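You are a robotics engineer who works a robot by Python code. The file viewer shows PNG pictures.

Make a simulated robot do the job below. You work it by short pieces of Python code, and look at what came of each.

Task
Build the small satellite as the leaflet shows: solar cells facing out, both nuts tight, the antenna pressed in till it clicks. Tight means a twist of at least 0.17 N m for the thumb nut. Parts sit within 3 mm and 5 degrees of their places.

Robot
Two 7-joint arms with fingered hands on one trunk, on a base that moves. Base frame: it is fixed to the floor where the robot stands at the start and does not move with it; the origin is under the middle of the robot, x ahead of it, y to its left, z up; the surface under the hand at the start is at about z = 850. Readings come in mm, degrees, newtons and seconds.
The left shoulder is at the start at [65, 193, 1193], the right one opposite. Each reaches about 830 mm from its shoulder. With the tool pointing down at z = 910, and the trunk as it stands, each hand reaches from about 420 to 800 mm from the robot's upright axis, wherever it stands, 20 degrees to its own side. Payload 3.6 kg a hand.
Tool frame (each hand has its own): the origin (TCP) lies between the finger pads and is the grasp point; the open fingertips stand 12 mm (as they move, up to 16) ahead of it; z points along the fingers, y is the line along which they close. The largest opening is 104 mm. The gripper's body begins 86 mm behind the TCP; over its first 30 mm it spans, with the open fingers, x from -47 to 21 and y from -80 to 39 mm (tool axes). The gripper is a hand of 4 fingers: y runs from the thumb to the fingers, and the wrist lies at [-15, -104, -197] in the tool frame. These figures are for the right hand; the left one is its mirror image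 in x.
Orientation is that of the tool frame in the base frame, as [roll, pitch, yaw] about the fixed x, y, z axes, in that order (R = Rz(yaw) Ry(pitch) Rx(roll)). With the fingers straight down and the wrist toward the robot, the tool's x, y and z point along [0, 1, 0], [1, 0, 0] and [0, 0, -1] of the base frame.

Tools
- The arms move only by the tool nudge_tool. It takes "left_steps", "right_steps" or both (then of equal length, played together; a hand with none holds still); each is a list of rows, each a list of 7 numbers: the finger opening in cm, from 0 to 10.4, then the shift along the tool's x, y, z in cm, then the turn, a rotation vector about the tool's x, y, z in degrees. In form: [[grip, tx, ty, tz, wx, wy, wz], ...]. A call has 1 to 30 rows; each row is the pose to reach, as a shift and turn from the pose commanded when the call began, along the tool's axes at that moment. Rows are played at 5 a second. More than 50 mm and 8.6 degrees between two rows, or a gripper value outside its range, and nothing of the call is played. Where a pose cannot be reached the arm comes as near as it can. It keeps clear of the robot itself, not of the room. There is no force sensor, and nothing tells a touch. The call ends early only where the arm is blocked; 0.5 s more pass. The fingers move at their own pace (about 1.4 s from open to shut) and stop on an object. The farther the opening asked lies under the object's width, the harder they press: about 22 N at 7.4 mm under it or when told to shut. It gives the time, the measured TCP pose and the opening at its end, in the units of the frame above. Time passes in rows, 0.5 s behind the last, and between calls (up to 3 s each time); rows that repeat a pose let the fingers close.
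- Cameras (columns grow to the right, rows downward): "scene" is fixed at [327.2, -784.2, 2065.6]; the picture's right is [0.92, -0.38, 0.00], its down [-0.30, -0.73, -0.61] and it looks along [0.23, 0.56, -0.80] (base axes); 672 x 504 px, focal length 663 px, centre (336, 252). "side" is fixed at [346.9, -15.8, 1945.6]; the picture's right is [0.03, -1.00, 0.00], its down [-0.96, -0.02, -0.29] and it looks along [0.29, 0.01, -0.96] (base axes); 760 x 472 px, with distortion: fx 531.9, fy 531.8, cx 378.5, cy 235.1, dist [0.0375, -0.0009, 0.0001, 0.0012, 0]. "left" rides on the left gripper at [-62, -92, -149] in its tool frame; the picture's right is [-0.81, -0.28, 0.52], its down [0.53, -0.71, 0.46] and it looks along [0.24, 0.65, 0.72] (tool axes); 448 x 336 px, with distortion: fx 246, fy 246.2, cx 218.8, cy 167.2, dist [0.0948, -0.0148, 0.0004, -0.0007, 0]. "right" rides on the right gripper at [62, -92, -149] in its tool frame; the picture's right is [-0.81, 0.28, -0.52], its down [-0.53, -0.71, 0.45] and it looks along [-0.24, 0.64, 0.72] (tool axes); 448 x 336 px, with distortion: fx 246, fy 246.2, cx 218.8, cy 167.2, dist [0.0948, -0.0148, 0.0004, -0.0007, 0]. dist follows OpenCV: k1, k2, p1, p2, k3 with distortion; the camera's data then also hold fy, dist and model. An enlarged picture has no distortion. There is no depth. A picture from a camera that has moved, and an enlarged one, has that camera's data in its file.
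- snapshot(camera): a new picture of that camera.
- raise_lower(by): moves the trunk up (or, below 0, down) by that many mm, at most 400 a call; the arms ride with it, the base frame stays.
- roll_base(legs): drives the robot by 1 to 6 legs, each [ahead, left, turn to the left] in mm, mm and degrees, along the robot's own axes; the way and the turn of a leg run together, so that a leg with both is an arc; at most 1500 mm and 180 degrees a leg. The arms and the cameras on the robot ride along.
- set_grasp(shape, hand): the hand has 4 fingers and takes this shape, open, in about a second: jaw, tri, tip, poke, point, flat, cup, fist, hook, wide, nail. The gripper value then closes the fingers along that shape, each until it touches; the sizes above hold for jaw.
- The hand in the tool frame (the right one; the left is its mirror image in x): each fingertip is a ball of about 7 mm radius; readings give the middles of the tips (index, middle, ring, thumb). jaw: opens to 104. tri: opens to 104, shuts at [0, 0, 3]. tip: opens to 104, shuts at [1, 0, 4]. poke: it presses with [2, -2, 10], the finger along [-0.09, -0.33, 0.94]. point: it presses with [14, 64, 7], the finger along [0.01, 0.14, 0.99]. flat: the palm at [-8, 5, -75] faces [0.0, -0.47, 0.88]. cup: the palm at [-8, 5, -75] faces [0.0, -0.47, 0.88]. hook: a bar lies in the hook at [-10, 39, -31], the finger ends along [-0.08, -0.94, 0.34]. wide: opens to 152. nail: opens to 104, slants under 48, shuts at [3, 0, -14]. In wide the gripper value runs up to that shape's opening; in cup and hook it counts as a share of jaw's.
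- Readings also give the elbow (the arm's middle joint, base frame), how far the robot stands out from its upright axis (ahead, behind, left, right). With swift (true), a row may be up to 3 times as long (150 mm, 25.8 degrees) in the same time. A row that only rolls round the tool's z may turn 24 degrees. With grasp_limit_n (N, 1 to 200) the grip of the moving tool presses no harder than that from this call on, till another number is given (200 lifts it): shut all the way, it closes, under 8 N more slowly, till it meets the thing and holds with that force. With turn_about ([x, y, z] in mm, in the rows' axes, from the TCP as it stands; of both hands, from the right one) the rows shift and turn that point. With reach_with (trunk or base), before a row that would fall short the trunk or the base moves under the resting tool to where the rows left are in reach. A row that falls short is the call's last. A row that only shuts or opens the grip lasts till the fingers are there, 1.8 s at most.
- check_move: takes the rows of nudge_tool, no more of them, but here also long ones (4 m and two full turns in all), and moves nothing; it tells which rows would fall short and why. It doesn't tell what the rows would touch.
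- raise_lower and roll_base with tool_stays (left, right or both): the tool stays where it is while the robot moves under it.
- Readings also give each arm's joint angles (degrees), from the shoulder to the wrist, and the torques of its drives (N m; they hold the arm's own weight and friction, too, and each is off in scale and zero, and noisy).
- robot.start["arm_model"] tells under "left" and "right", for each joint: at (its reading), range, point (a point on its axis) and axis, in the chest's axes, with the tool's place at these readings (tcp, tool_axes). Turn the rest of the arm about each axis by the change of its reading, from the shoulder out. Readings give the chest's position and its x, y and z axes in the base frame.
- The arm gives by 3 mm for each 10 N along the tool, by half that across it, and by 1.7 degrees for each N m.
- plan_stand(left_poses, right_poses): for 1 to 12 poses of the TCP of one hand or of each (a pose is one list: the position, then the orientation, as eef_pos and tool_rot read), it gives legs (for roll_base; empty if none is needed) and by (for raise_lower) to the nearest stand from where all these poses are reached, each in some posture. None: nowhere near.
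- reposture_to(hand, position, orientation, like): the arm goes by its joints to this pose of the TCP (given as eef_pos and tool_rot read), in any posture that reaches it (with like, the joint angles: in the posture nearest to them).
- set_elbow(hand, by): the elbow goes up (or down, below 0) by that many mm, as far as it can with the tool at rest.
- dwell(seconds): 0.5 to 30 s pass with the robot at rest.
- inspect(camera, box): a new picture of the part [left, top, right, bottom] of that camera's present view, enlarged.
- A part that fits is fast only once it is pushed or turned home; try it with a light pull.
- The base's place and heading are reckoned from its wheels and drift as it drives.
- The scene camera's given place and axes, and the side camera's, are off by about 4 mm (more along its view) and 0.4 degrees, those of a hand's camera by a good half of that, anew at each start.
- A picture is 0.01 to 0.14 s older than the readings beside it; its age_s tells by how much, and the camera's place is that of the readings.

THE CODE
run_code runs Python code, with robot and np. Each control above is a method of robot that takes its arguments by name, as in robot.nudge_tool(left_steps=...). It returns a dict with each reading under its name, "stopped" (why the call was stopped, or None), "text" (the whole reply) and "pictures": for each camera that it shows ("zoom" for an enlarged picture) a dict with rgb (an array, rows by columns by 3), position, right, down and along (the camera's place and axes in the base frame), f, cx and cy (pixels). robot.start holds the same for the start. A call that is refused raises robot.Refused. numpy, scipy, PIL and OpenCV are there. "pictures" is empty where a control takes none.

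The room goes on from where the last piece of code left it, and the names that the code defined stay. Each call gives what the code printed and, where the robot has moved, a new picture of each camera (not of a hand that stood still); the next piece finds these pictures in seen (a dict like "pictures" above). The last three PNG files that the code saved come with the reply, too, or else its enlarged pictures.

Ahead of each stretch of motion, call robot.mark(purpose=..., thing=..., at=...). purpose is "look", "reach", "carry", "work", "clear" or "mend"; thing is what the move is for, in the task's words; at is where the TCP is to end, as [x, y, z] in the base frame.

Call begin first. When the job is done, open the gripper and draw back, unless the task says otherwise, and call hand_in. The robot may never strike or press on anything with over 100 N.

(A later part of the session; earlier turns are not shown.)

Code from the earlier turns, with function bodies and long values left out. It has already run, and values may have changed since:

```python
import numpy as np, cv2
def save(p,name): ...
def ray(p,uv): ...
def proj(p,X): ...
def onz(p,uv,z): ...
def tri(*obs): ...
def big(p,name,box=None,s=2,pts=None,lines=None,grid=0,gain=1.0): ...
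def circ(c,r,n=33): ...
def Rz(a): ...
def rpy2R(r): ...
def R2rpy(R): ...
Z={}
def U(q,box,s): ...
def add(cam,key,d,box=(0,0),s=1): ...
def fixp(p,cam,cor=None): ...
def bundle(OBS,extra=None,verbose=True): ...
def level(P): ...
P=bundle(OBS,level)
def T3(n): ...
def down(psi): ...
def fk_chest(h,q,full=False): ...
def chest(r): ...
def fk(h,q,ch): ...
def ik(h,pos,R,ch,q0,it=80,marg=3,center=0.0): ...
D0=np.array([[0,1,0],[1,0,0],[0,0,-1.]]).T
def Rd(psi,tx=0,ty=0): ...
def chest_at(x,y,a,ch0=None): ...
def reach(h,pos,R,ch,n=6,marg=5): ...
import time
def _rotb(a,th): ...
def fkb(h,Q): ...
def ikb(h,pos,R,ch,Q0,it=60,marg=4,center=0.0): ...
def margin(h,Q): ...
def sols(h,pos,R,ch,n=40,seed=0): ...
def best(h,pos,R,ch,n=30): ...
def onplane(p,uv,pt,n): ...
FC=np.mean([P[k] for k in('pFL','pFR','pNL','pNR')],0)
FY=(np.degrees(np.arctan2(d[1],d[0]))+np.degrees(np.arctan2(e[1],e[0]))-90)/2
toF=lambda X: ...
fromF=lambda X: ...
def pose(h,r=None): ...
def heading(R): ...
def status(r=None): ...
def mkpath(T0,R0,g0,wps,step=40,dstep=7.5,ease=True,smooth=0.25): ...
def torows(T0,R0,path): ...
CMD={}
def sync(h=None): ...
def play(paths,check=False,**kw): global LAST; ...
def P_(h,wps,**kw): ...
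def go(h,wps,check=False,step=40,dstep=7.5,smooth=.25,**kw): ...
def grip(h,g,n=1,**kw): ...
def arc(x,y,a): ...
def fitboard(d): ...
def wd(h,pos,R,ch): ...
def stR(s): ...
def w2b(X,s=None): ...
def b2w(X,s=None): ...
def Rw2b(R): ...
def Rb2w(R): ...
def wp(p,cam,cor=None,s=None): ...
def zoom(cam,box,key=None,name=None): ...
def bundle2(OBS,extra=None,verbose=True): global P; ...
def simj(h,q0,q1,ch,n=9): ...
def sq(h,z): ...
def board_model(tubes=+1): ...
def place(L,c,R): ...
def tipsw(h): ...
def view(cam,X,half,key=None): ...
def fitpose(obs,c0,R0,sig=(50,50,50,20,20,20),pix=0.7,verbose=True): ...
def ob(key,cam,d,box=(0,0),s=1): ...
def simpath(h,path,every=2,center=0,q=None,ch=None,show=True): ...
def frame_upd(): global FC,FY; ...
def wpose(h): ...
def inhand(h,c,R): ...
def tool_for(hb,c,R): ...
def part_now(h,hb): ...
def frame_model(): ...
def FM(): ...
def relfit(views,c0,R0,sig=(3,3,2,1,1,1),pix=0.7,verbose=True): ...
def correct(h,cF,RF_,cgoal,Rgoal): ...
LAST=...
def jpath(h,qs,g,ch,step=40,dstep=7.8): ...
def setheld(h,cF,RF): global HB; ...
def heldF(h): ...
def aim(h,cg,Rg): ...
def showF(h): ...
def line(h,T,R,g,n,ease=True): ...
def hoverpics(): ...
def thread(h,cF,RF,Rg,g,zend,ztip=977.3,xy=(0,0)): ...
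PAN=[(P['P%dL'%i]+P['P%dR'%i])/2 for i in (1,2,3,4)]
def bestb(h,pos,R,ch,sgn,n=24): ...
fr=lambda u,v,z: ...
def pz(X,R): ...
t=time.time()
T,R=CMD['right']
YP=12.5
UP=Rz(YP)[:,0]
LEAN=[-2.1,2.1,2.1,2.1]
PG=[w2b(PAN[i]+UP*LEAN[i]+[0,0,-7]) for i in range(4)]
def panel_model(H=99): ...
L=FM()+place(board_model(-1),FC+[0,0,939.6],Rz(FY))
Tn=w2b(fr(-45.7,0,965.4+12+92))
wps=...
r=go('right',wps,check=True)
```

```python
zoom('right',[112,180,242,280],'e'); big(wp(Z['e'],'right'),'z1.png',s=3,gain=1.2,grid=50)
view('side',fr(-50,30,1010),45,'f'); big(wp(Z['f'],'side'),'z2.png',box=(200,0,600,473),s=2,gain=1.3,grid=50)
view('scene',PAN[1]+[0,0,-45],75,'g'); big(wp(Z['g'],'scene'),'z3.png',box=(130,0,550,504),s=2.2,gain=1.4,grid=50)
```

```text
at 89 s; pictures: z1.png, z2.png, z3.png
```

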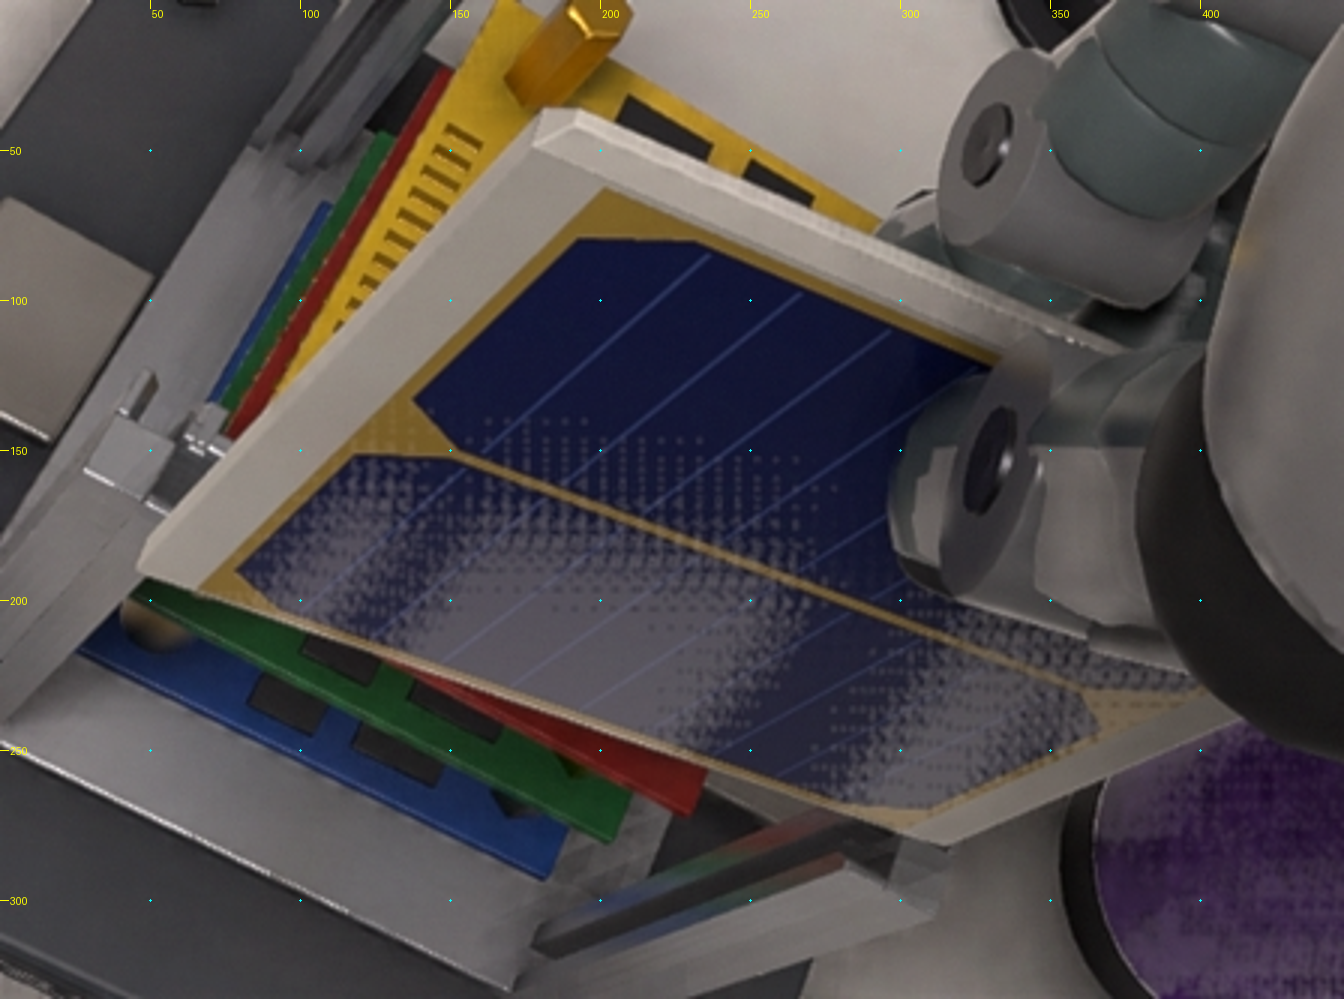

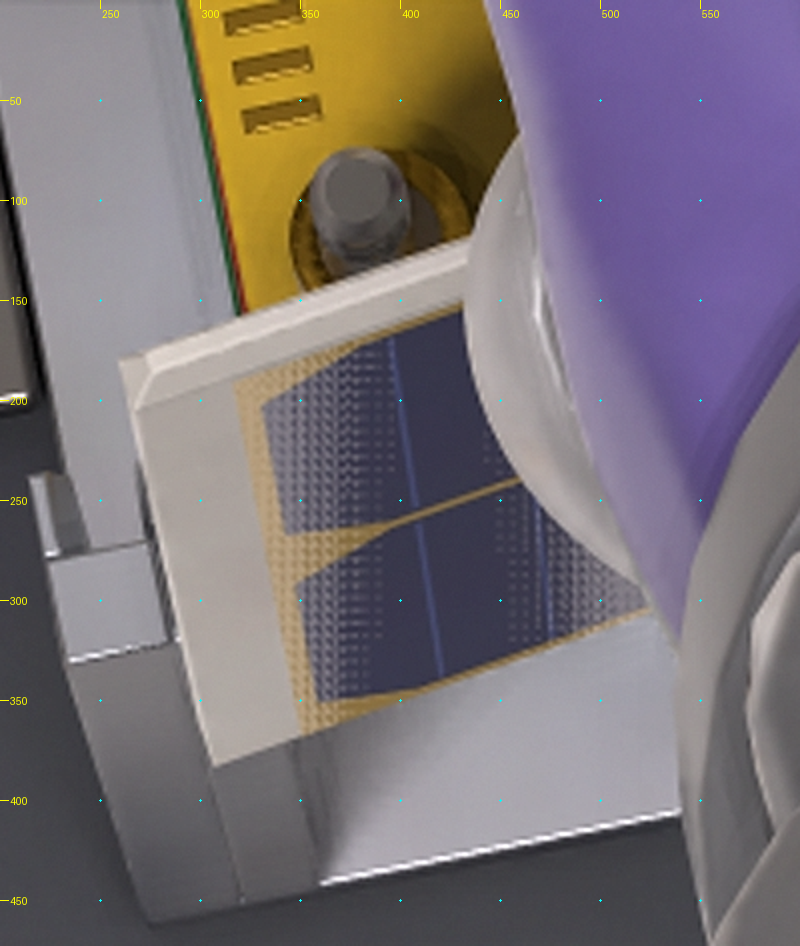

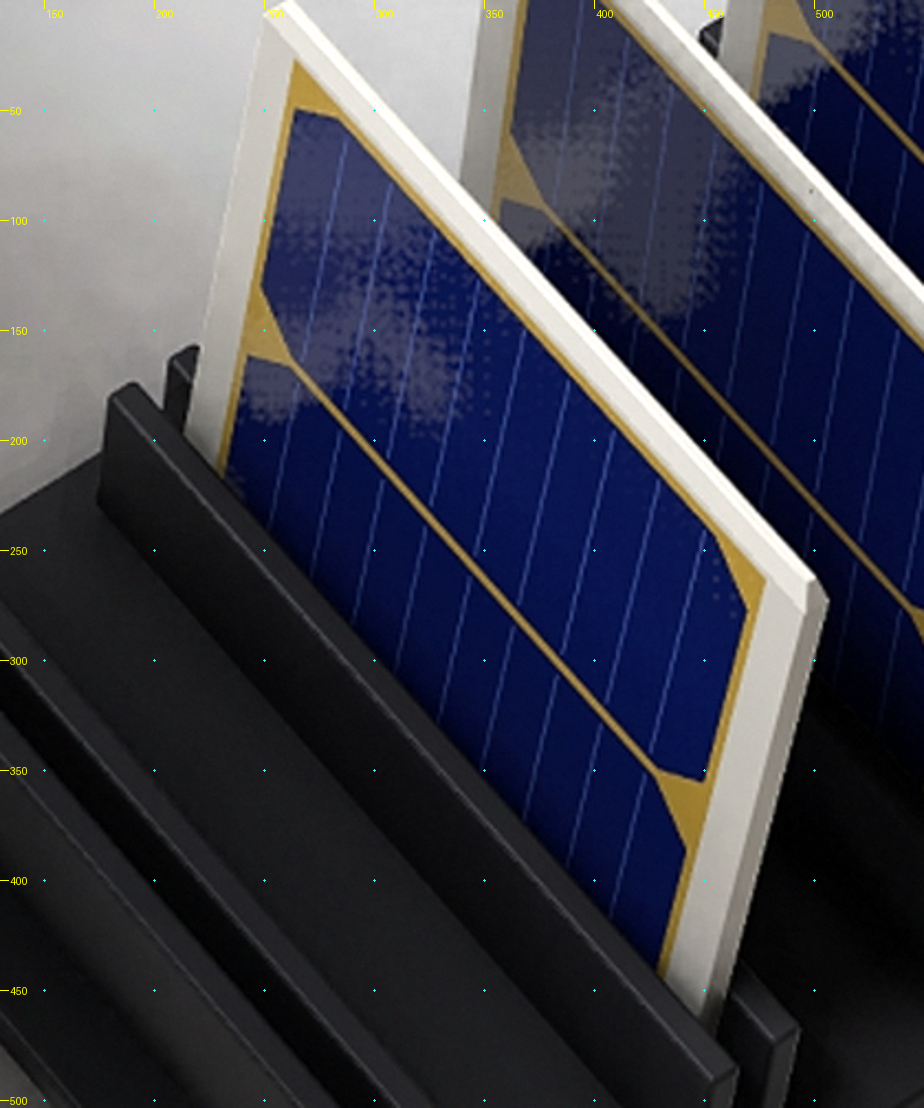

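```python
p=wp(Z['g'],'scene'); nrm=Rz(YP)@np.array([1,0,2.3/99]); nrm/=np.linalg.norm(nrm)
for nm,uv in [('gTL',(295,59)),('gTR',(767,581)),('nL',(293,364)),('nR',(657,773)),('fTR',(807,612))]:
    X=onplane(p,U(uv,(130,0),2.2),PAN[1]-1.5*UP,nrm); print(nm,(X-PAN[1])@Rz(YP))
p=wp(Z['sp'],'side')
for nm,uv in [('gTL',(836,286)),('gTR',(1202,216)),('nL',(845,358)),('nR',(1130,306))]:
    X=onplane(p,U(uv,(20,20),2),PAN[1]-1.5*UP,nrm); print(nm,(X-PAN[1])@Rz(YP))
```

```text
gTL [-1.74 30.31 10.38]
gTR [ -1.75 -42.95  10.76]
nL [ -0.53  25.75 -41.58]
nR [ -0.54 -32.82 -41.21]
fTR [ -1.8  -48.68  12.89]
gTL [ -3.88  59.54 102.33]
gTR [ -3.9   -4.8  103.47]
nL [-2.95 52.48 62.34]
nR [-2.93  0.09 61.76]
at 89 s; pictures: none, as the robot has not moved
```

```python
view('side',PAN[2]+[0,0,-30],110,'h'); 
L=sum([place(panel_model(),PAN[i]-[0,0,99],Rz(YP)) for i in (1,2,3)],[])
big(wp(Z['h'],'side'),'z2.png',box=(150,0,650,473),s=2.2,gain=1.3,grid=50,pts=np.array([P['P%d%s'%(i,s)] for i in(2,3,4) for s in 'LR']))
big(wp(Z['g'],'scene'),'z3.png',box=(130,0,550,504),s=1.5,gain=1.4,pts=np.array([P['P%d%s'%(i,s)] for i in(2,3,4) for s in 'LR']))
```

```text
at 89 s; pictures: z2.png, z3.png
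```

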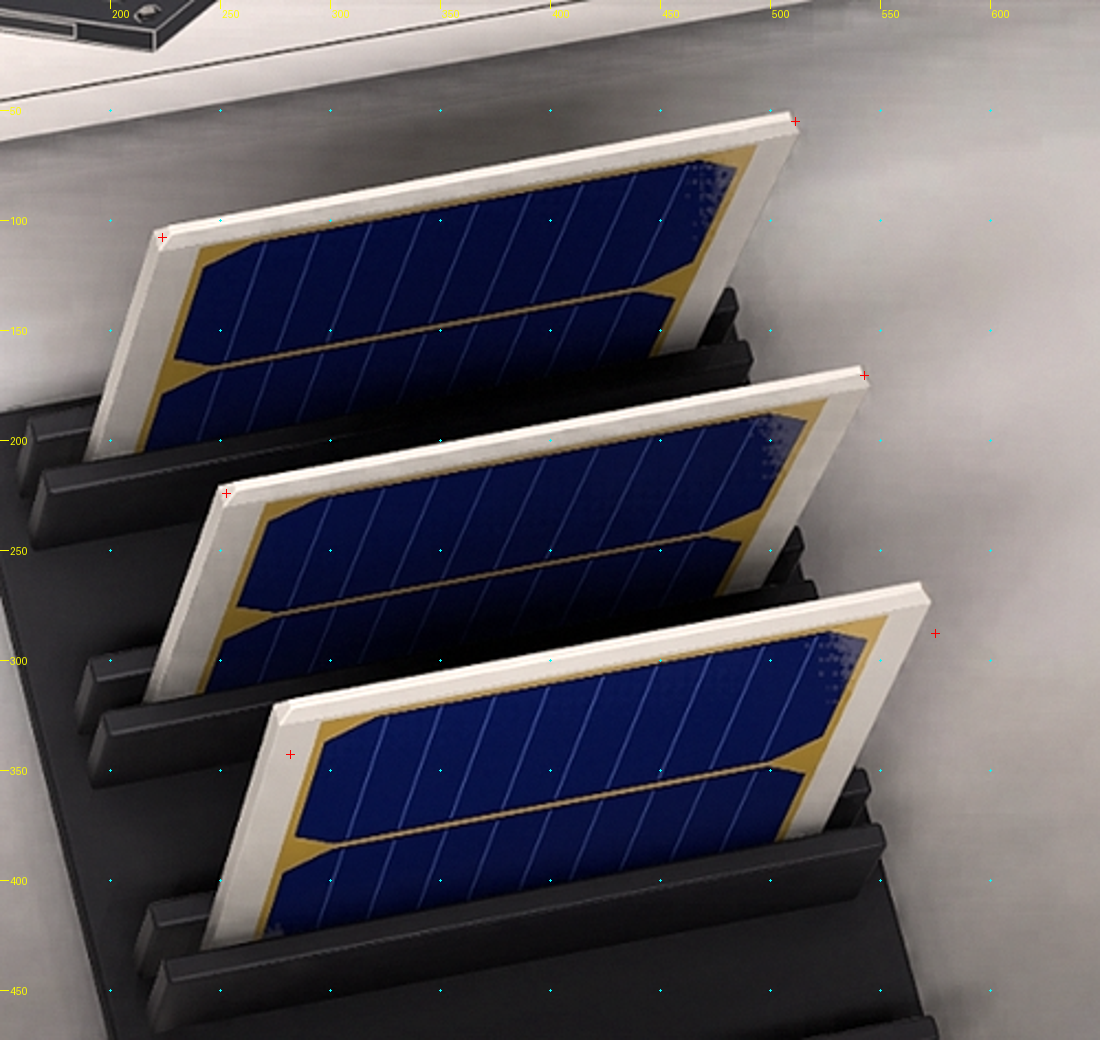

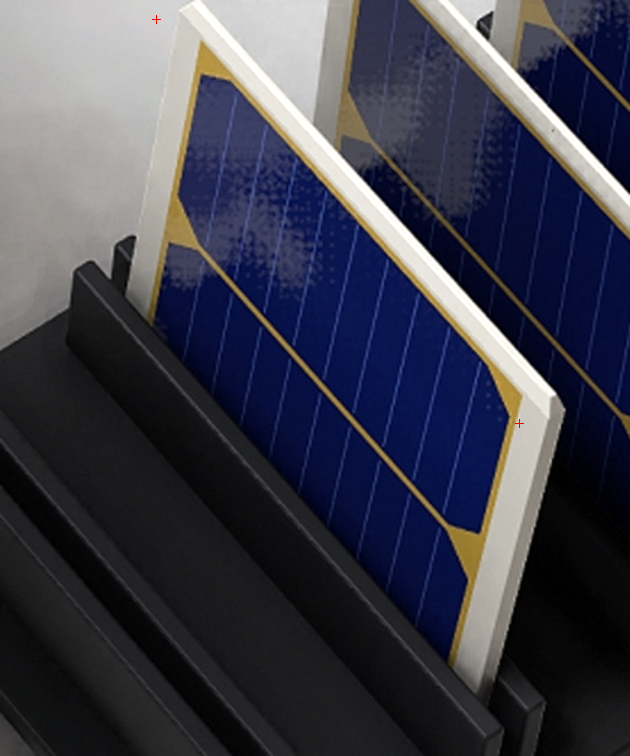

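```python
ph=wp(Z['h'],'side'); pg=wp(Z['g'],'scene'); F={}
for nm,a,b in [('gTL',(321,722),(295,59)),('gTR',(888,615),(767,581)),('nL',(338,844),(293,364)),('nR',(770,763),(657,773)),('fTR',(930,602),(807,612)),('rR',(919,584),(815,580))]:
    X,e=tri((ph,U(a,(150,0),2.2)),(pg,U(b,(130,0),2.2))); F[nm]=X; print(nm,(X-PAN[1])@Rz(YP),e)
```

```text
gTL [ 4.44 36.54 -2.84] [0.01, 0.01]
gTR [  4.56 -37.47  -2.77] [0.02, 0.02]
nL [  2.4   28.58 -47.92] [0.08, 0.08]
nR [  2.53 -30.1  -48.07] [0.01, 0.01]
fTR [  4.94 -42.84  -1.66] [0.09, 0.09]
rR [  6.8  -41.42   0.61] [0.09, 0.09]
at 89 s; pictures: none, as the robot has not moved
```

```python
HP=97.2
gTL=(-1.7,37,HP-3.4);gTR=(-1.7,-37,HP-3.4);gBL=(-1.7,37,3.4);gBR=(-1.7,-37,3.4);nL=(-1.7,29.3,HP/2);nR=(-1.7,-29.3,HP/2);fTL=(-1.7,42.4,HP-2.3);fTR=(-1.7,-42.4,HP-2.3);fBL=(-1.7,42.4,2.3);fBR=(-1.7,-42.4,2.3)
def panel_model():
    return [np.array([fTL,fTR,fBR,fBL,fTL]),np.array([gTL,gTR,gBR,gBL,gTL]),np.array([nL,nR]),np.array([(0,41,0),(0,-41,0)]),np.array([(0,41,HP),(0,-41,HP)])]
V=[('e','right',(0,0),3,[('pNL',(130,454))],[(gTL,(605,188)),(nL,(460,455)),(nR,(1079,691)),(gBL,(196,589)),(gBR,(908,833)),(fTL,(533,145)),(fBL,(137,571)),(fBR,(944,846))]),
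('d','right',(40,0),3.5,[('bFL',(500,178)),('bNL',(187,636)),('bNR',(803,933)),('pFL',(707,62)),('pNL',(452,484))],[]),
('f','side',(200,0),2,[('pNL',(110,602))],[(gTL,(234,382)),(nL,(398,524)),(gBL,(304,736)),(fTL,(137,410)),(fBL,(215,767))])]
def pinfo(c,R):
    print('bottom ends',c+R@[0,42,0],c+R@[0,-42,0],'top',c+R@[0,0,HP])
pinfo(*relfit(V[:2],fr(-45.7,0,979),Rz(FY),sig=(10,5,3,5,8,10)))
cF,RF=relfit(V,fr(-45.7,0,979),Rz(FY),sig=(10,5,3,5,8,10)); pinfo(cF,RF)
```

```text
e right [0.7 0.7 0.3 0.9 0.6 1.3 0.9 0.3 1.3]
  d right [0.1 0.3 0.2 0.9 0.8]
part in frame [-53.87   0.03 978.93] rpy [0.92 2.59 8.58] | shift vs prediction [-8.17  0.03 -0.07  0.73  2.66  8.55] sd [0.41 0.27 0.97 0.15 0.19 0.2 ]
bottom ends [-60.11  41.56 979.6 ] [-47.64 -41.5  978.25] top [ -49.29   -0.86 1076.02]
  e right [1.4 1.  0.6 0.6 1.3 1.3 0.8 0.5 1.5]
  d right [0.3 0.7 0.3 1.1 0.8]
  f side [0.6 0.3 0.7 0.6 0.8 2. ]
part in frame [-53.25   0.19 978.26] rpy [0.76 2.62 8.32] | shift vs prediction [-7.55  0.19 -0.74  0.57  2.67  8.3 ] sd [0.21 0.11 0.75 0.06 0.06 0.18]
bottom ends [-59.3   41.75 978.82] [-47.2  -41.37 977.71] top [ -48.67   -0.44 1075.35]
at 89 s; pictures: none, as the robot has not moved
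```

```python
T1,R1=correct('right',cF,RF,[-45.7,0,969],np.eye(3))
robot.mark(purpose='carry',thing='solar panel',at=(T1-[0,0,103]).tolist())
play({'right':line('right',T1,R1,0,3)}); status()
def ppics(side,zb,a):
    L=FM()+place(panel_model(),fr(*side,zb),Rz(FY+a))
    zoom('right',[40,150,260,336],'d'); big(wp(Z['d'],'right'),'z1.png',box=(40,0,420,333),s=3.5,gain=1.2,grid=50)
    return L
L=ppics((-45.7,0),969,0)
view('side',fr(-50,30,1010),45,'f'); big(wp(Z['f'],'side'),'z2.png',box=(200,0,600,473),s=2,gain=1.3,grid=50,lines=L)
zoom('right',[112,180,242,280],'e'); big(wp(Z['e'],'right'),'z3.png',s=3,gain=1.2,grid=50)
```

```text
t 90.0 stopped None base [87.8, -40.3, 9.8] chest [134.0, -31.4, 1202.9]
left [ 650.8  369.7 1040. ] head 3.1 zaxis [  0.22  -0.29 -57.3 ] w 46.3 q [107.2, 56.8, -69.3, 85.5, 71.1, -68.0, 21.6]
right [ 532.6   -2.1 1061.4] head 4.1 zaxis [  2.63  -0.31 -57.24] w 0.1 q [144.6, 29.4, -106.2, 129.1, -110.2, 83.5, -73.1]
at 90 s; pictures: scene, right, side, z1.png, z2.png, z3.png
```

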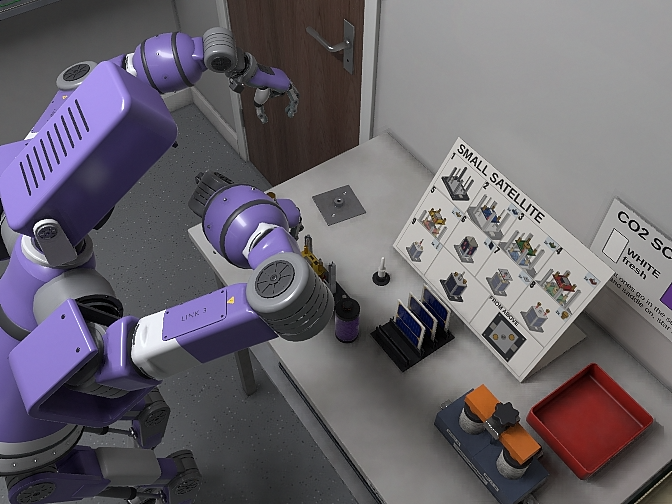

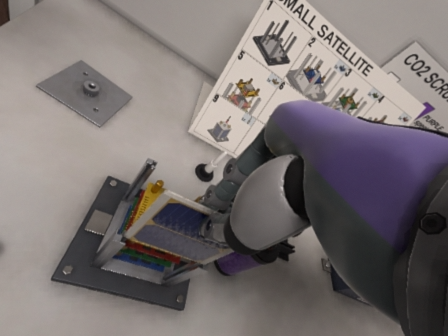

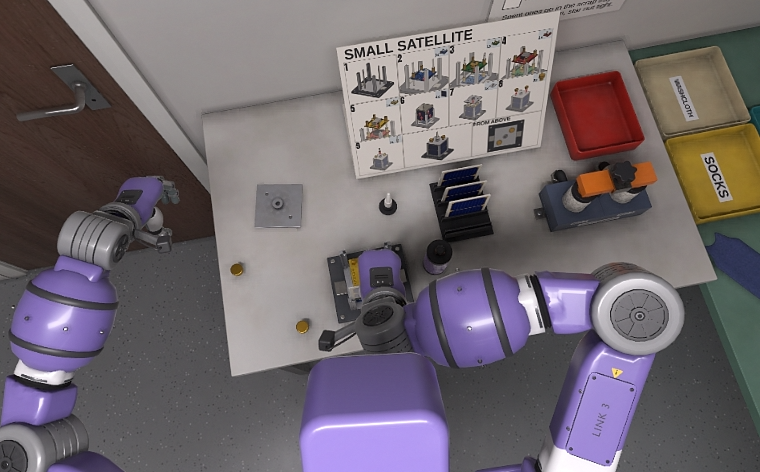

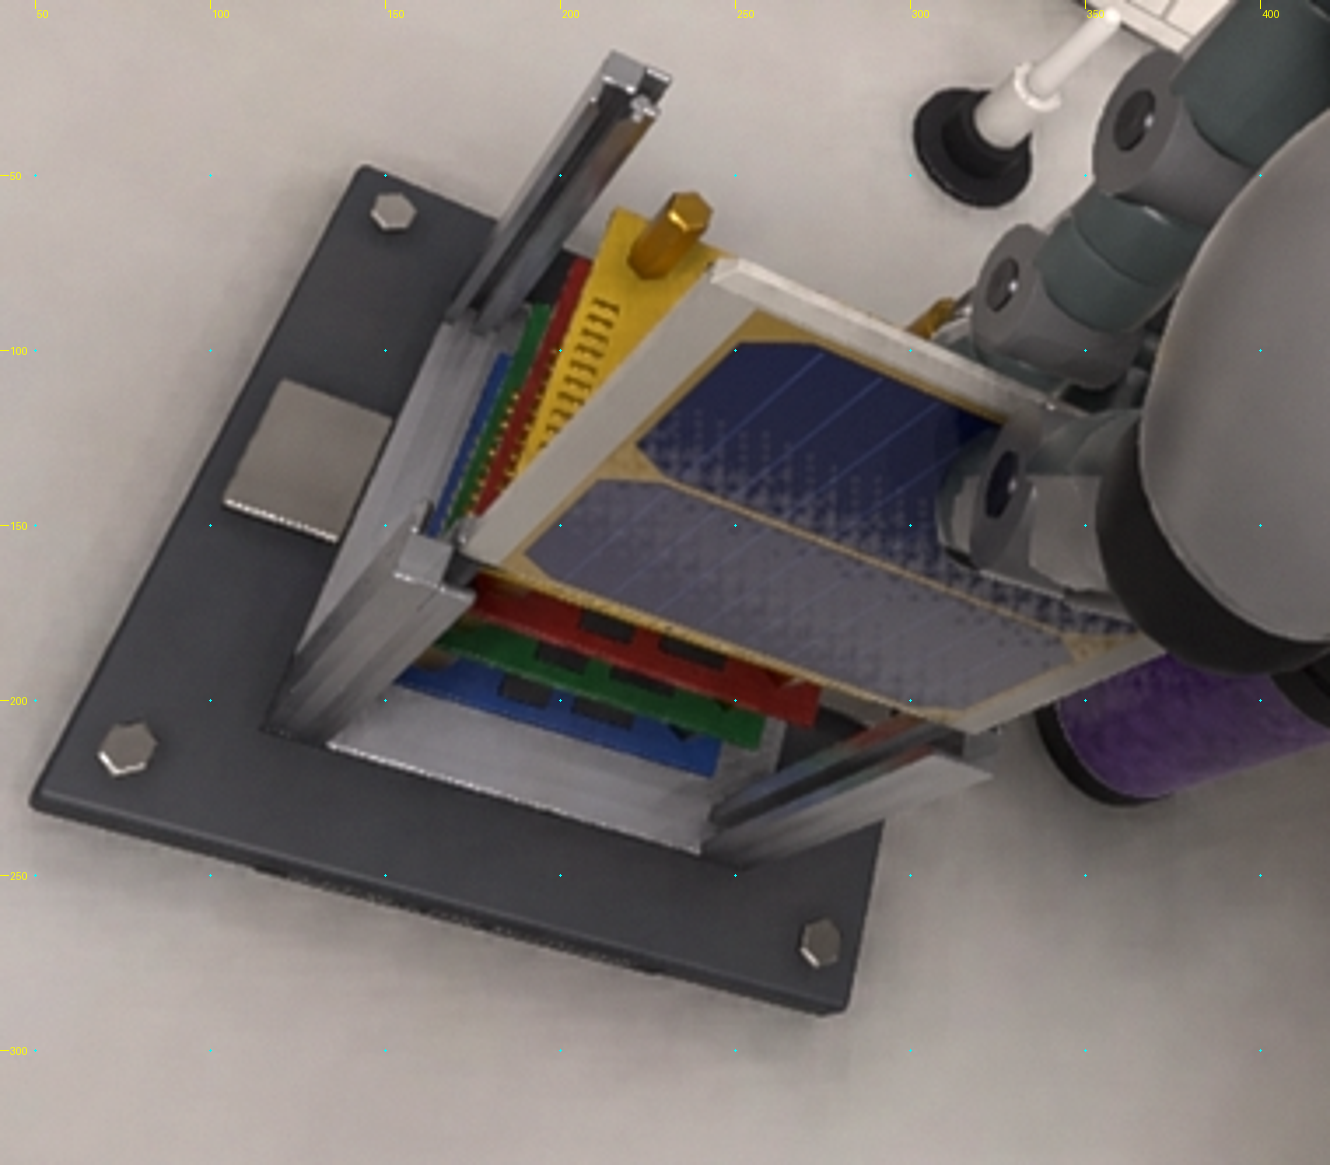

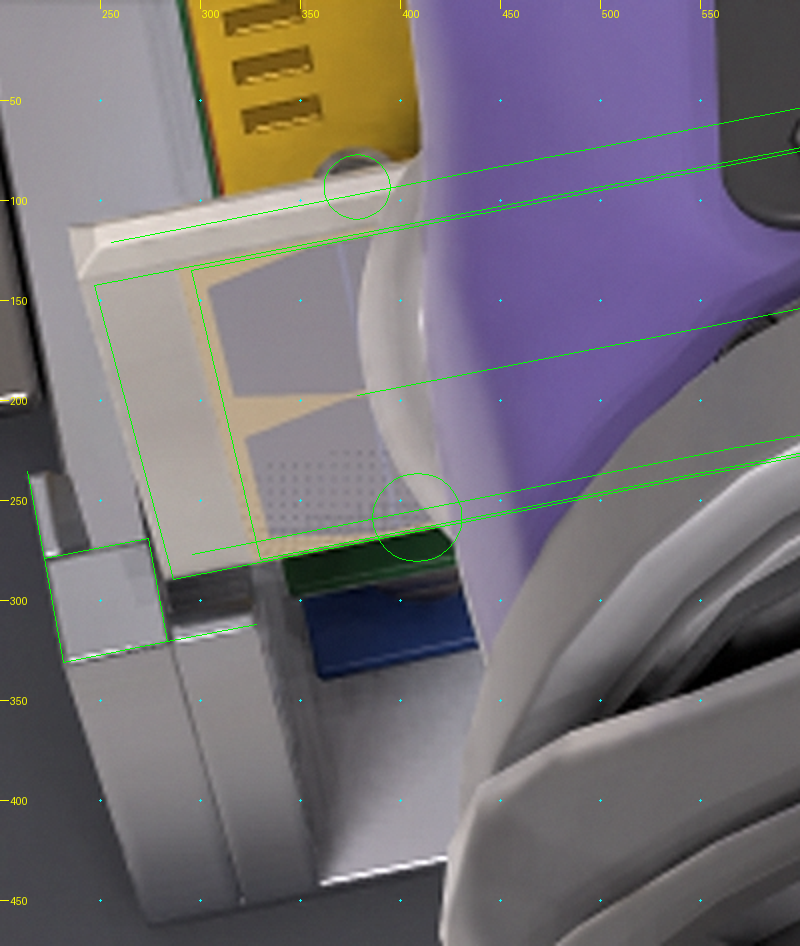

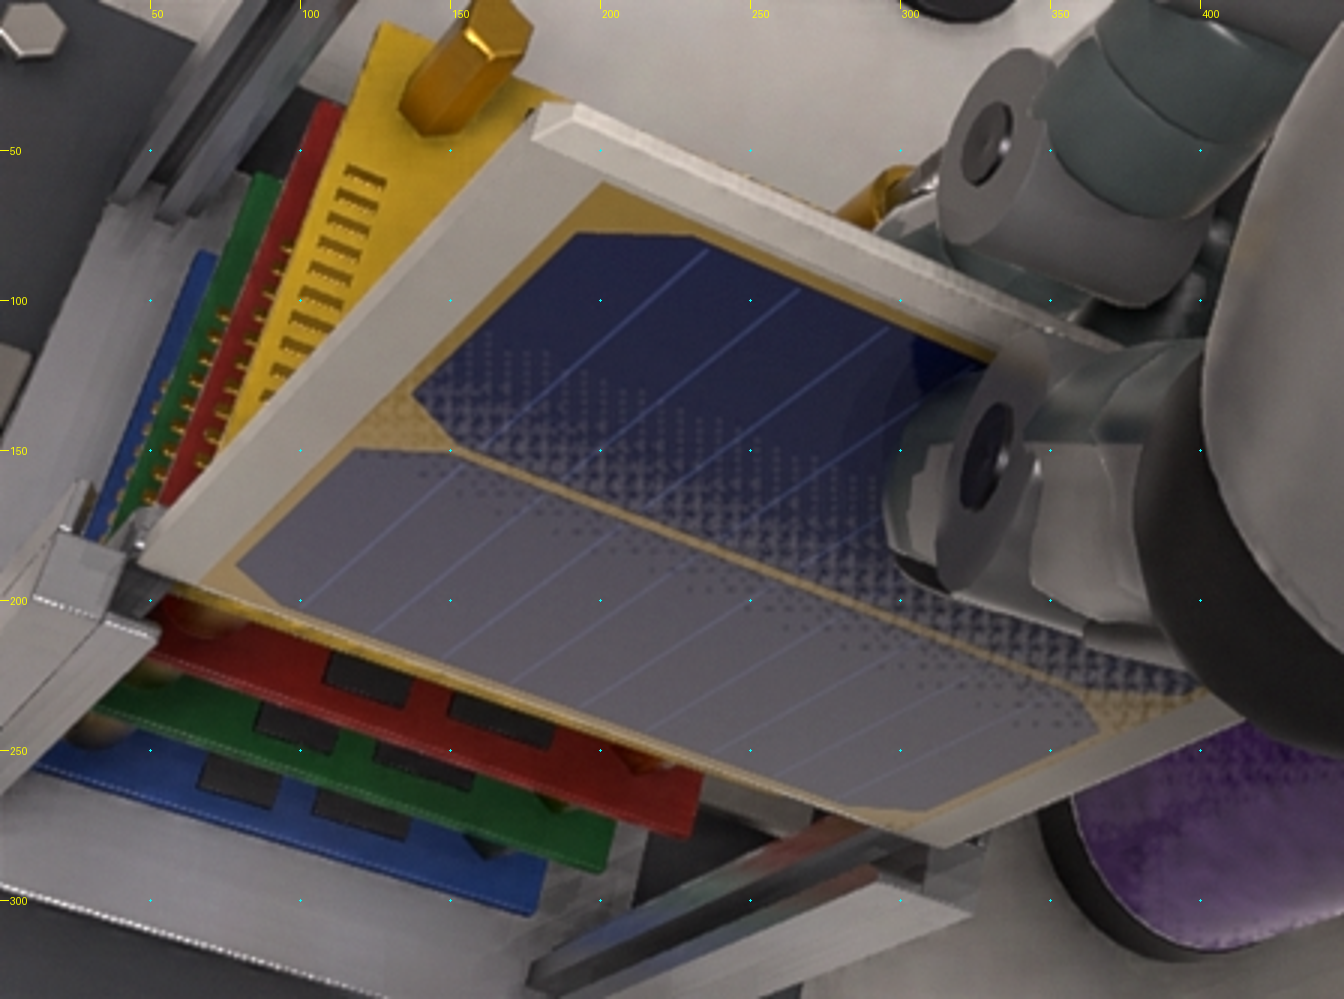

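```python
V=[('e','right',(0,0),3,[('pNL',(80,573))],[(gTL,(603,183)),(nL,(458,451)),(nR,(1078,691)),(gBL,(196,584)),(gBR,(908,834)),(fTL,(532,139)),(fBL,(138,565)),(fBR,(945,848))]),
('d','right',(40,0),3.5,[('bFL',(394,211)),('bNL',(127,747)),('bNR',(821,942)),('pFL',(622,72)),('pNL',(424,557))],[]),
('f','side',(200,0),2,[('pNL',(110,602))],[(gTL,(180,266)),(nL,(364,394)),(gBL,(247,564)),(fTL,(80,280)),(fBL,(167,580))])]
cF,RF=relfit(V,fr(-45.7,0,969),Rz(FY),sig=(3,3,3,2,2,2)); pinfo(cF,RF)
def slide(h,cF,RF,xy,Rg,zs,g=0):
    T,R=correct(h,cF,RF,[xy[0],xy[1],0],Rg); return [(T+[0,0,z],R,g) for z in zs]
if abs(cF[0]+45.7)<1.5 and abs(cF[1])<1.2:
    play({'right':slide('right',cF,RF,(-45.7,0),np.eye(3),[968,966,963.5,960,955,948])}); print(CMD['right'][0]-pose('right')[0])
    zoom('right',[90,160,260,300],'e'); big(wp(Z['e'],'right'),'z3.png',s=2.6,gain=1.2,grid=50)
    view('side',fr(-50,30,1000),45,'f'); big(wp(Z['f'],'side'),'z2.png',box=(200,0,600,473),s=1.6,gain=1.3,grid=50,lines=place(panel_model(),fr(-45.7,0,948),Rz(FY)))
```

```text
e right [0.6 0.9 0.4 1.1 0.9 1.2 0.8 0.9 1.1]
  d right [0.4 0.2 0.5 0.5 0.2]
  f side [0.2 0.3 8.  2.7 1.2 1.3]
part in frame [-46.06   0.74 970.85] rpy [-0.03  0.2  -0.31] | shift vs prediction [-0.36  0.74  1.85 -0.03  0.2  -0.31] sd [0.2  0.13 0.63 0.08 0.06 0.17]
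bottom ends [-45.84  42.73 970.83] [-46.29 -41.26 970.87] top [ -45.72    0.78 1068.05]
[ 0.85 -0.1   1.09]
at 91 s; pictures: scene, right, side, z3.png, z2.png
```

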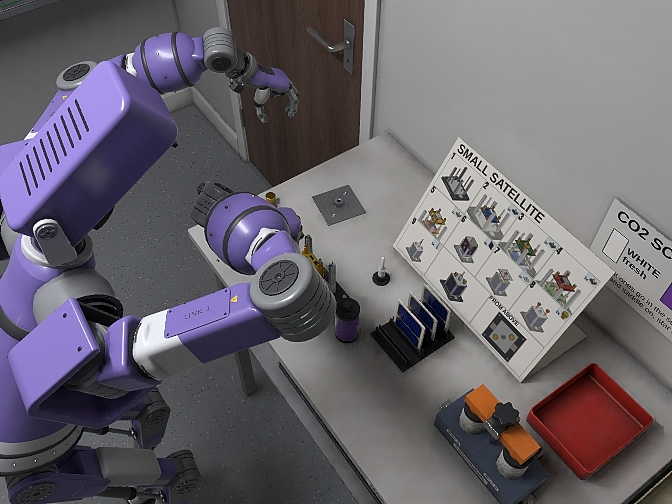

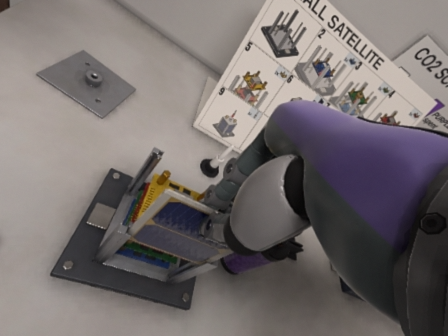

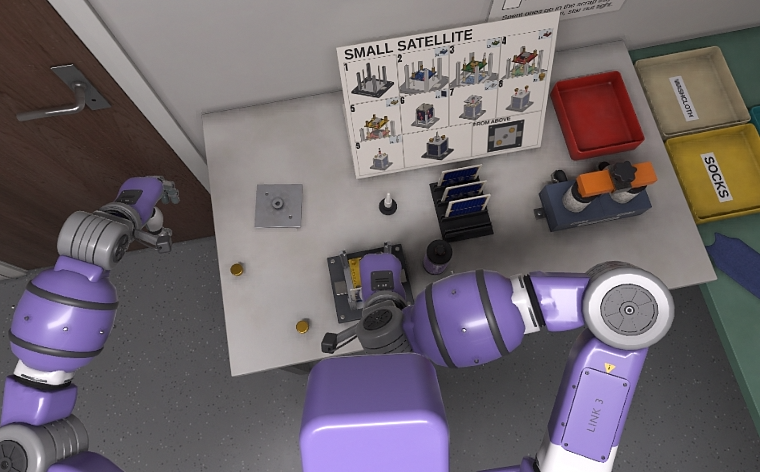

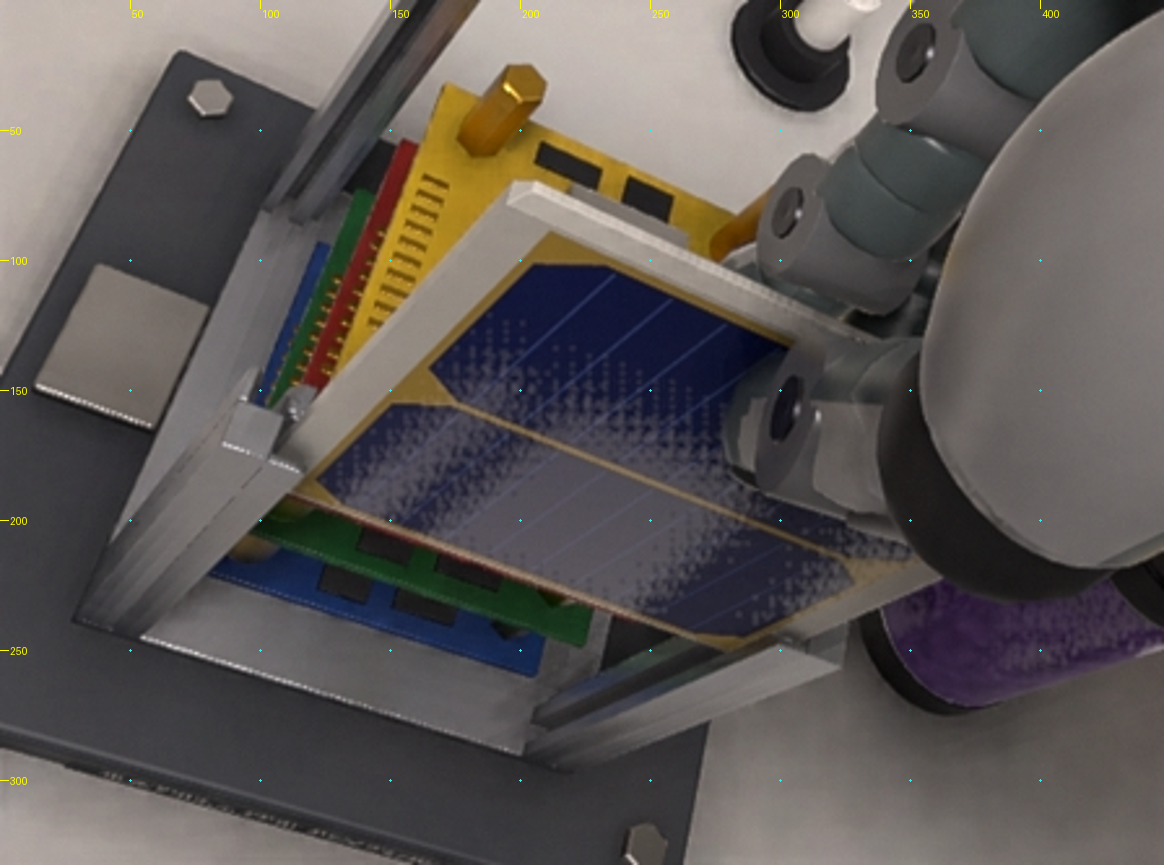

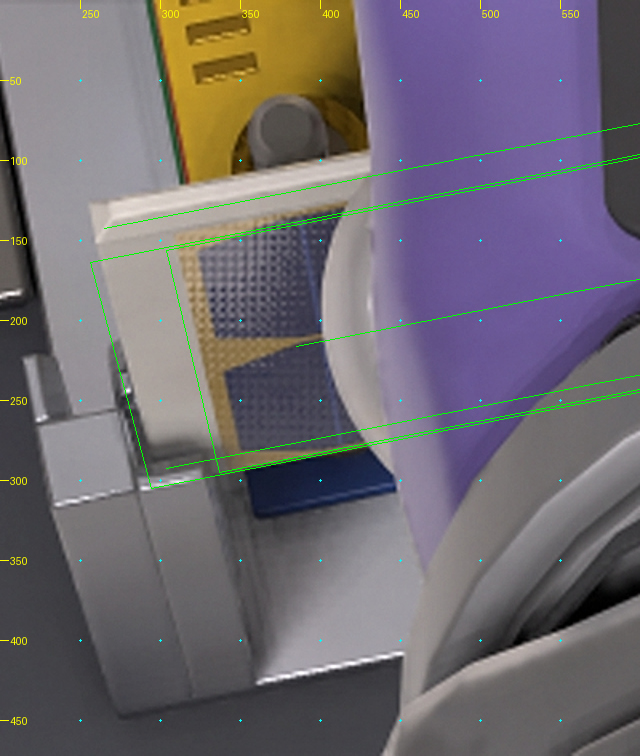

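```python
T,R=CMD['right']; d=Rz(FY)@[-0.6,0.4,0]
go('right',[(T+d-[0,0,66],R,0,15),(T+d-[0,0,81],R,0,7)]); print(CMD['right'][0]-pose('right')[0],LAST['right_fingertips'])
zoom('right',[60,130,260,320],'e'); big(wp(Z['e'],'right'),'z3.png',s=2.6,gain=1.2,grid=50)
view('side',fr(-50,30,950),45,'f'); big(wp(Z['f'],'side'),'z2.png',box=(200,0,600,473),s=1.6,gain=1.3,grid=50,lines=place(panel_model(),fr(-45.7,0,865.4),Rz(FY)))
```

```text
[ 1.28 -0.54  0.29] [[8.0, 2.7, 3.8], [-7.6, 5.0, 4.2], [-24.7, -3.2, -65.7], [-0.4, -9.1, 2.8]]
at 93 s; pictures: scene, right, side, z3.png, z2.png
```

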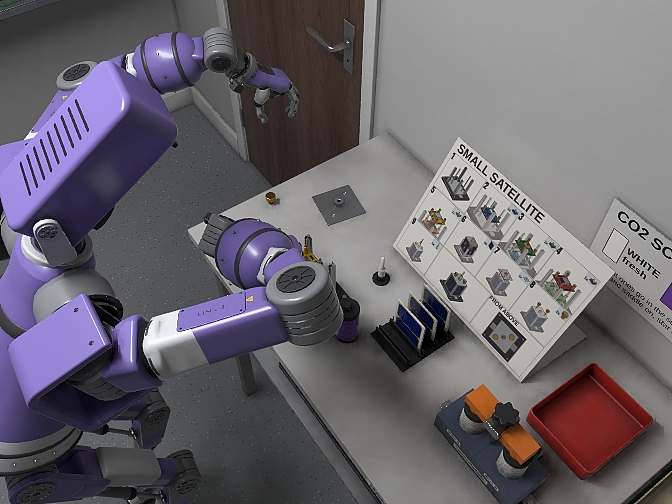

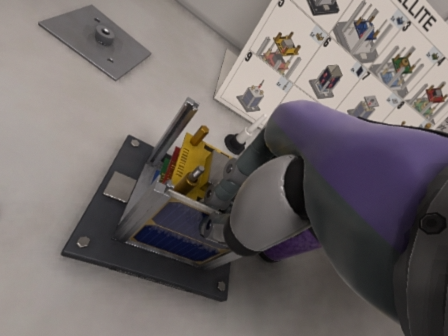

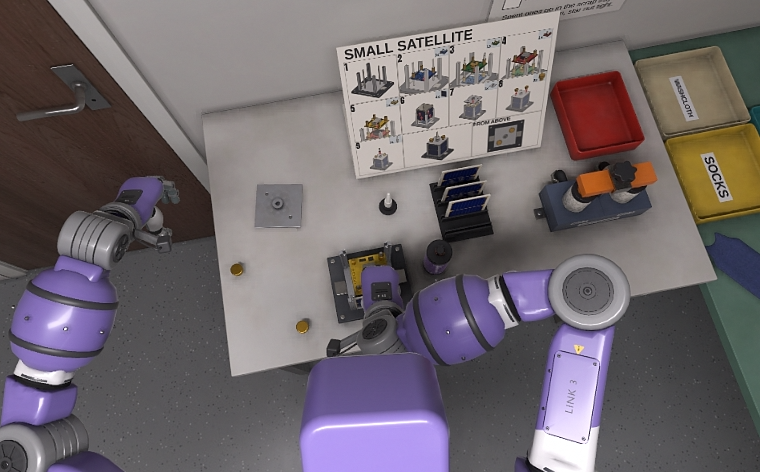

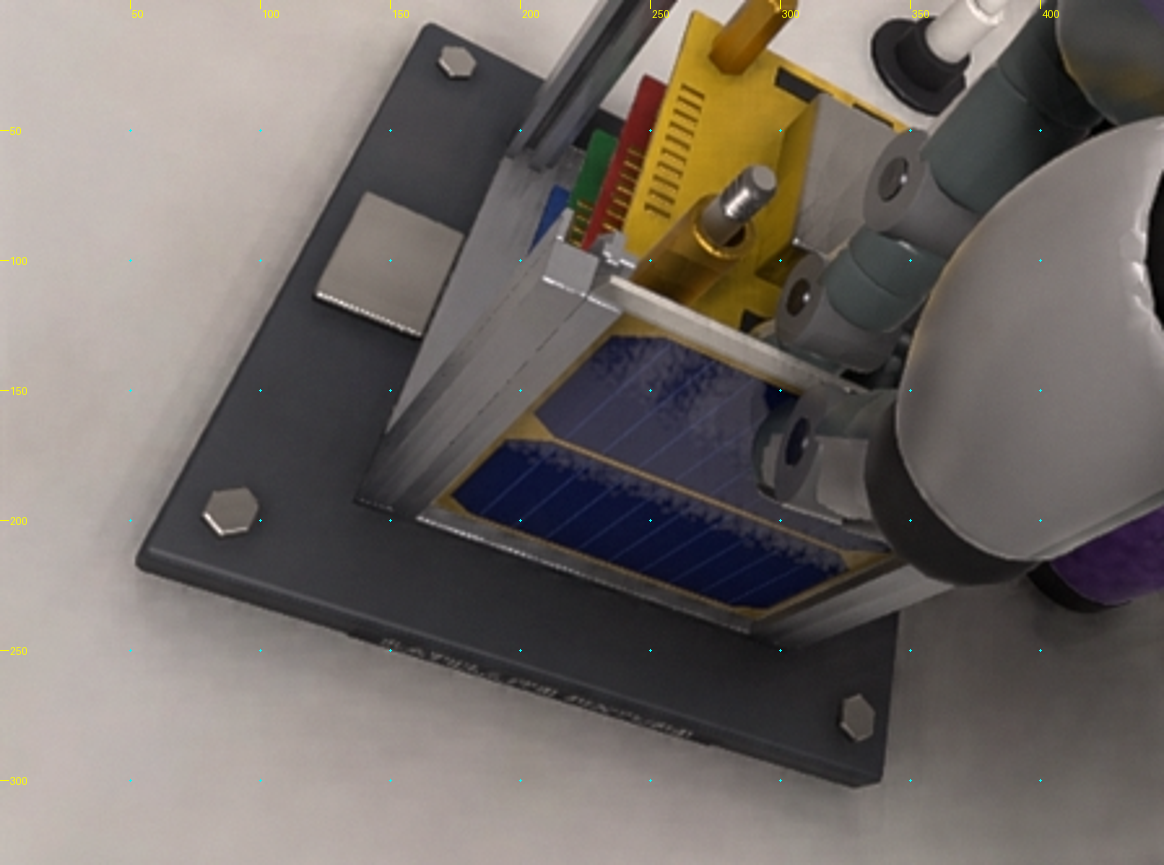

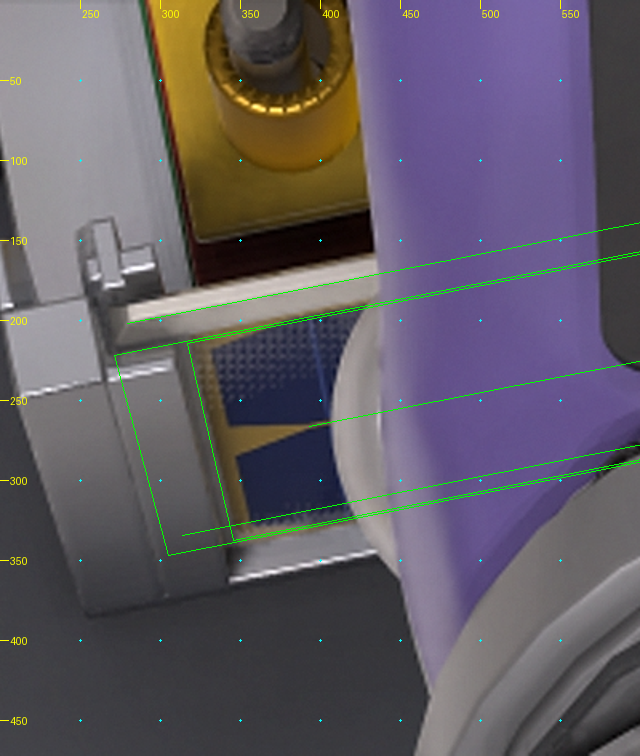

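```python
T,R=CMD['right']
def inhand_cmd(h,c,Rp):
    T,R=CMD[h]; T=b2w(T); R=Rb2w(R); return R.T@(c-T),R.T@Rp
HBP=inhand_cmd('right',fr(-45.7,0,867),Rz(FY)); print(HBP[0],R2rpy(D0@HBP[1]))
def rackpose(i,du): return PAN[i]+UP*du+[0,0,0.6-HP]
Tp,Rp=tool_for(HBP,rackpose(1,3.4),Rz(YP)); print(Tp,PG[1])
Tl,Rl=tool_for(HBP,fr(0,45.7,973),Rz(FY-90))
w1=[(T+[0,0,42],R,1.3,22),([640,-110,1012],Rp,1.8),(Tp+[0,0,55],Rp,1.8),(Tp+[0,0,26],Rp,1.8,20)]
w2=[(Tp,Rp,1.8,12),(Tp+[0,0,122],Rp,0),([630,-70,1085],Rd(-40),0),(Tl+[0,0,12],Rl,0),(Tl,Rl,0,15),(Tl-[0,0,106],Rl,0,30)]
r=go('right',w1+w2,check=True); o=simpath('right',P_('right',w1+w2),3,center=3)
```

```text
[ 0.65 -7.55 89.28] [0.7  2.81 8.02]
[ 730.22 -188.78  946.96] [ 725.89 -189.12  947.01]
33 rows: every row is in reach
right fingertips at the last pose, as now bent (base frame): [[572.0, 46.0, 953.0], [556.0, 43.0, 953.0], [538.0, 54.0, 1022.0], [563.0, 58.0, 953.0]]
0 [533.  -3. 970.] h5 q [ 132.   28. -113.  130. -127.   83.  -66.] err 0.0 elbow [ 482. -290. 1264.]
3 [ 578.  -48. 1005.] h5 q [ 131.   40. -107.  128. -125.   81.  -82.] err 0.0 elbow [ 460. -355. 1254.]
6 [ 663. -130. 1009.] h5 q [ 125.   54. -101.  115. -124.   71. -106.] err 0.0 elbow [ 427. -414. 1224.]
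9 [ 729. -188.  987.] h5 q [ 119.   56.  -97.   99. -123.   61. -121.] err 0.0 elbow [ 421. -423. 1202.]
12 [ 730. -189.  963.] h5 q [ 115.   56.  -95.   99. -126.   60. -120.] err 0.0 elbow [ 422. -423. 1188.]
15 [ 725. -183. 1059.] h4 q [ 123.   55.  -90.  100. -116.   70. -126.] err 0.0 elbow [ 422. -421. 1221.]
18 [ 680. -129. 1077.] h-18 q [ 129.   44.  -92.  106. -118.   92.  -93.] err 0.0 elbow [ 452. -372. 1247.]
21 [ 631.  -69. 1084.] h-40 q [ 137.   28. -101.  103. -104.  105.  -61.] err 0.0 elbow [ 472. -294. 1293.]
24 [ 597.  -11. 1080.] h-63 q [ 143.   10. -110.   90.  -85.  108.  -37.] err 0.0 elbow [ 467. -197. 1328.]
27 [ 568.   42. 1072.] h-85 q [ 143.   -6. -116.   71.  -67.  113.  -21.] err 0.0 elbow [ 450. -113. 1323.]
30 [ 564.   49. 1001.] h-85 q [ 135.   -8. -119.   71.  -70.  107.  -16.] err 0.0 elbow [ 461. -101. 1283.]
32 [564.  49. 958.] h-85 q [ 130.   -8. -119.   71.  -74.  105.  -14.] err 0.0 elbow [ 468.  -99. 1253.]
at 93 s; pictures: scene, side
```

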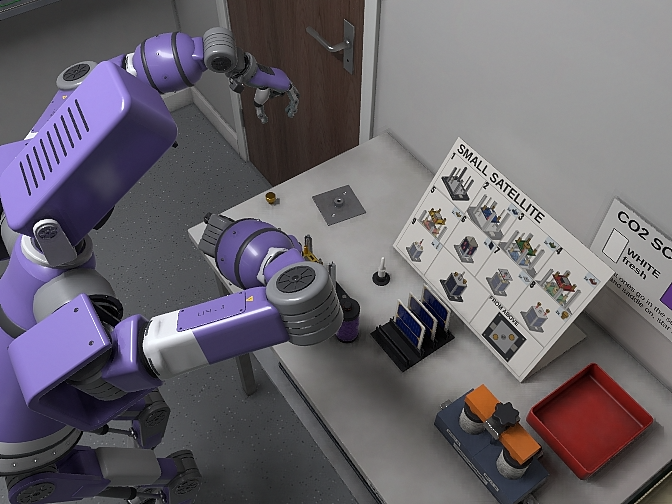

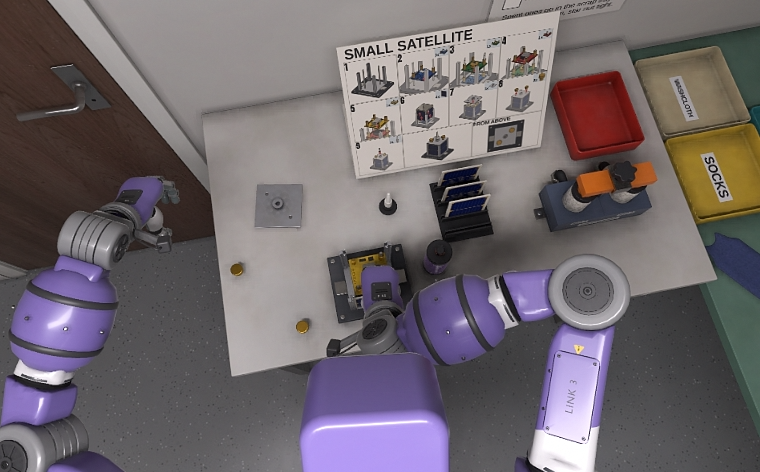

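```python
Tp=Tp-UP*1.5
robot.mark(purpose='clear',thing='solar panel',at=(T+[0,0,42]).tolist())
grip('right',1.2,n=1)
robot.mark(purpose='reach',thing='solar panel',at=Tp.tolist())
go('right',[(T+[0,0,42],R,1.2,22),([640,-110,1012],Rp,1.45),(Tp+[0,0,55],Rp,1.45),(Tp+[0,0,24],Rp,1.45,20)]); status()
L=place(panel_model(),rackpose(1,6.8),Rz(YP))+place(panel_model(),rackpose(2,0),Rz(YP))
view('right',PAN[1]+[0,0,-15],90,'a'); big(wp(Z['a'],'right'),'z1.png',s=2.6,lines=L,pts=tipsw('right'),gain=1.2,grid=50)
view('scene',fr(-45,0,920),90,'b'); big(wp(Z['b'],'scene'),'z2.png',s=1.6,lines=place(panel_model(),fr(-45.7,0,865.4),Rz(FY)),gain=1.3,grid=50)
```

```text
t 97.6 stopped None base [87.8, -40.3, 9.8] chest [135.8, -31.4, 1199.3]
left [ 650.8  369.4 1040.2] head 3.1 zaxis [  0.22  -0.29 -57.3 ] w 46.3 q [107.8, 56.9, -69.0, 85.6, 71.3, -68.5, 21.6]
right [ 727.3 -189.3  969.6] head 4.7 zaxis [  3.05  -0.45 -57.22] w 12.1 q [135.7, 52.5, -122.0, 100.1, -119.7, 50.3, -112.6]
at 98 s; pictures: scene, right, side, z1.png, z2.png
```

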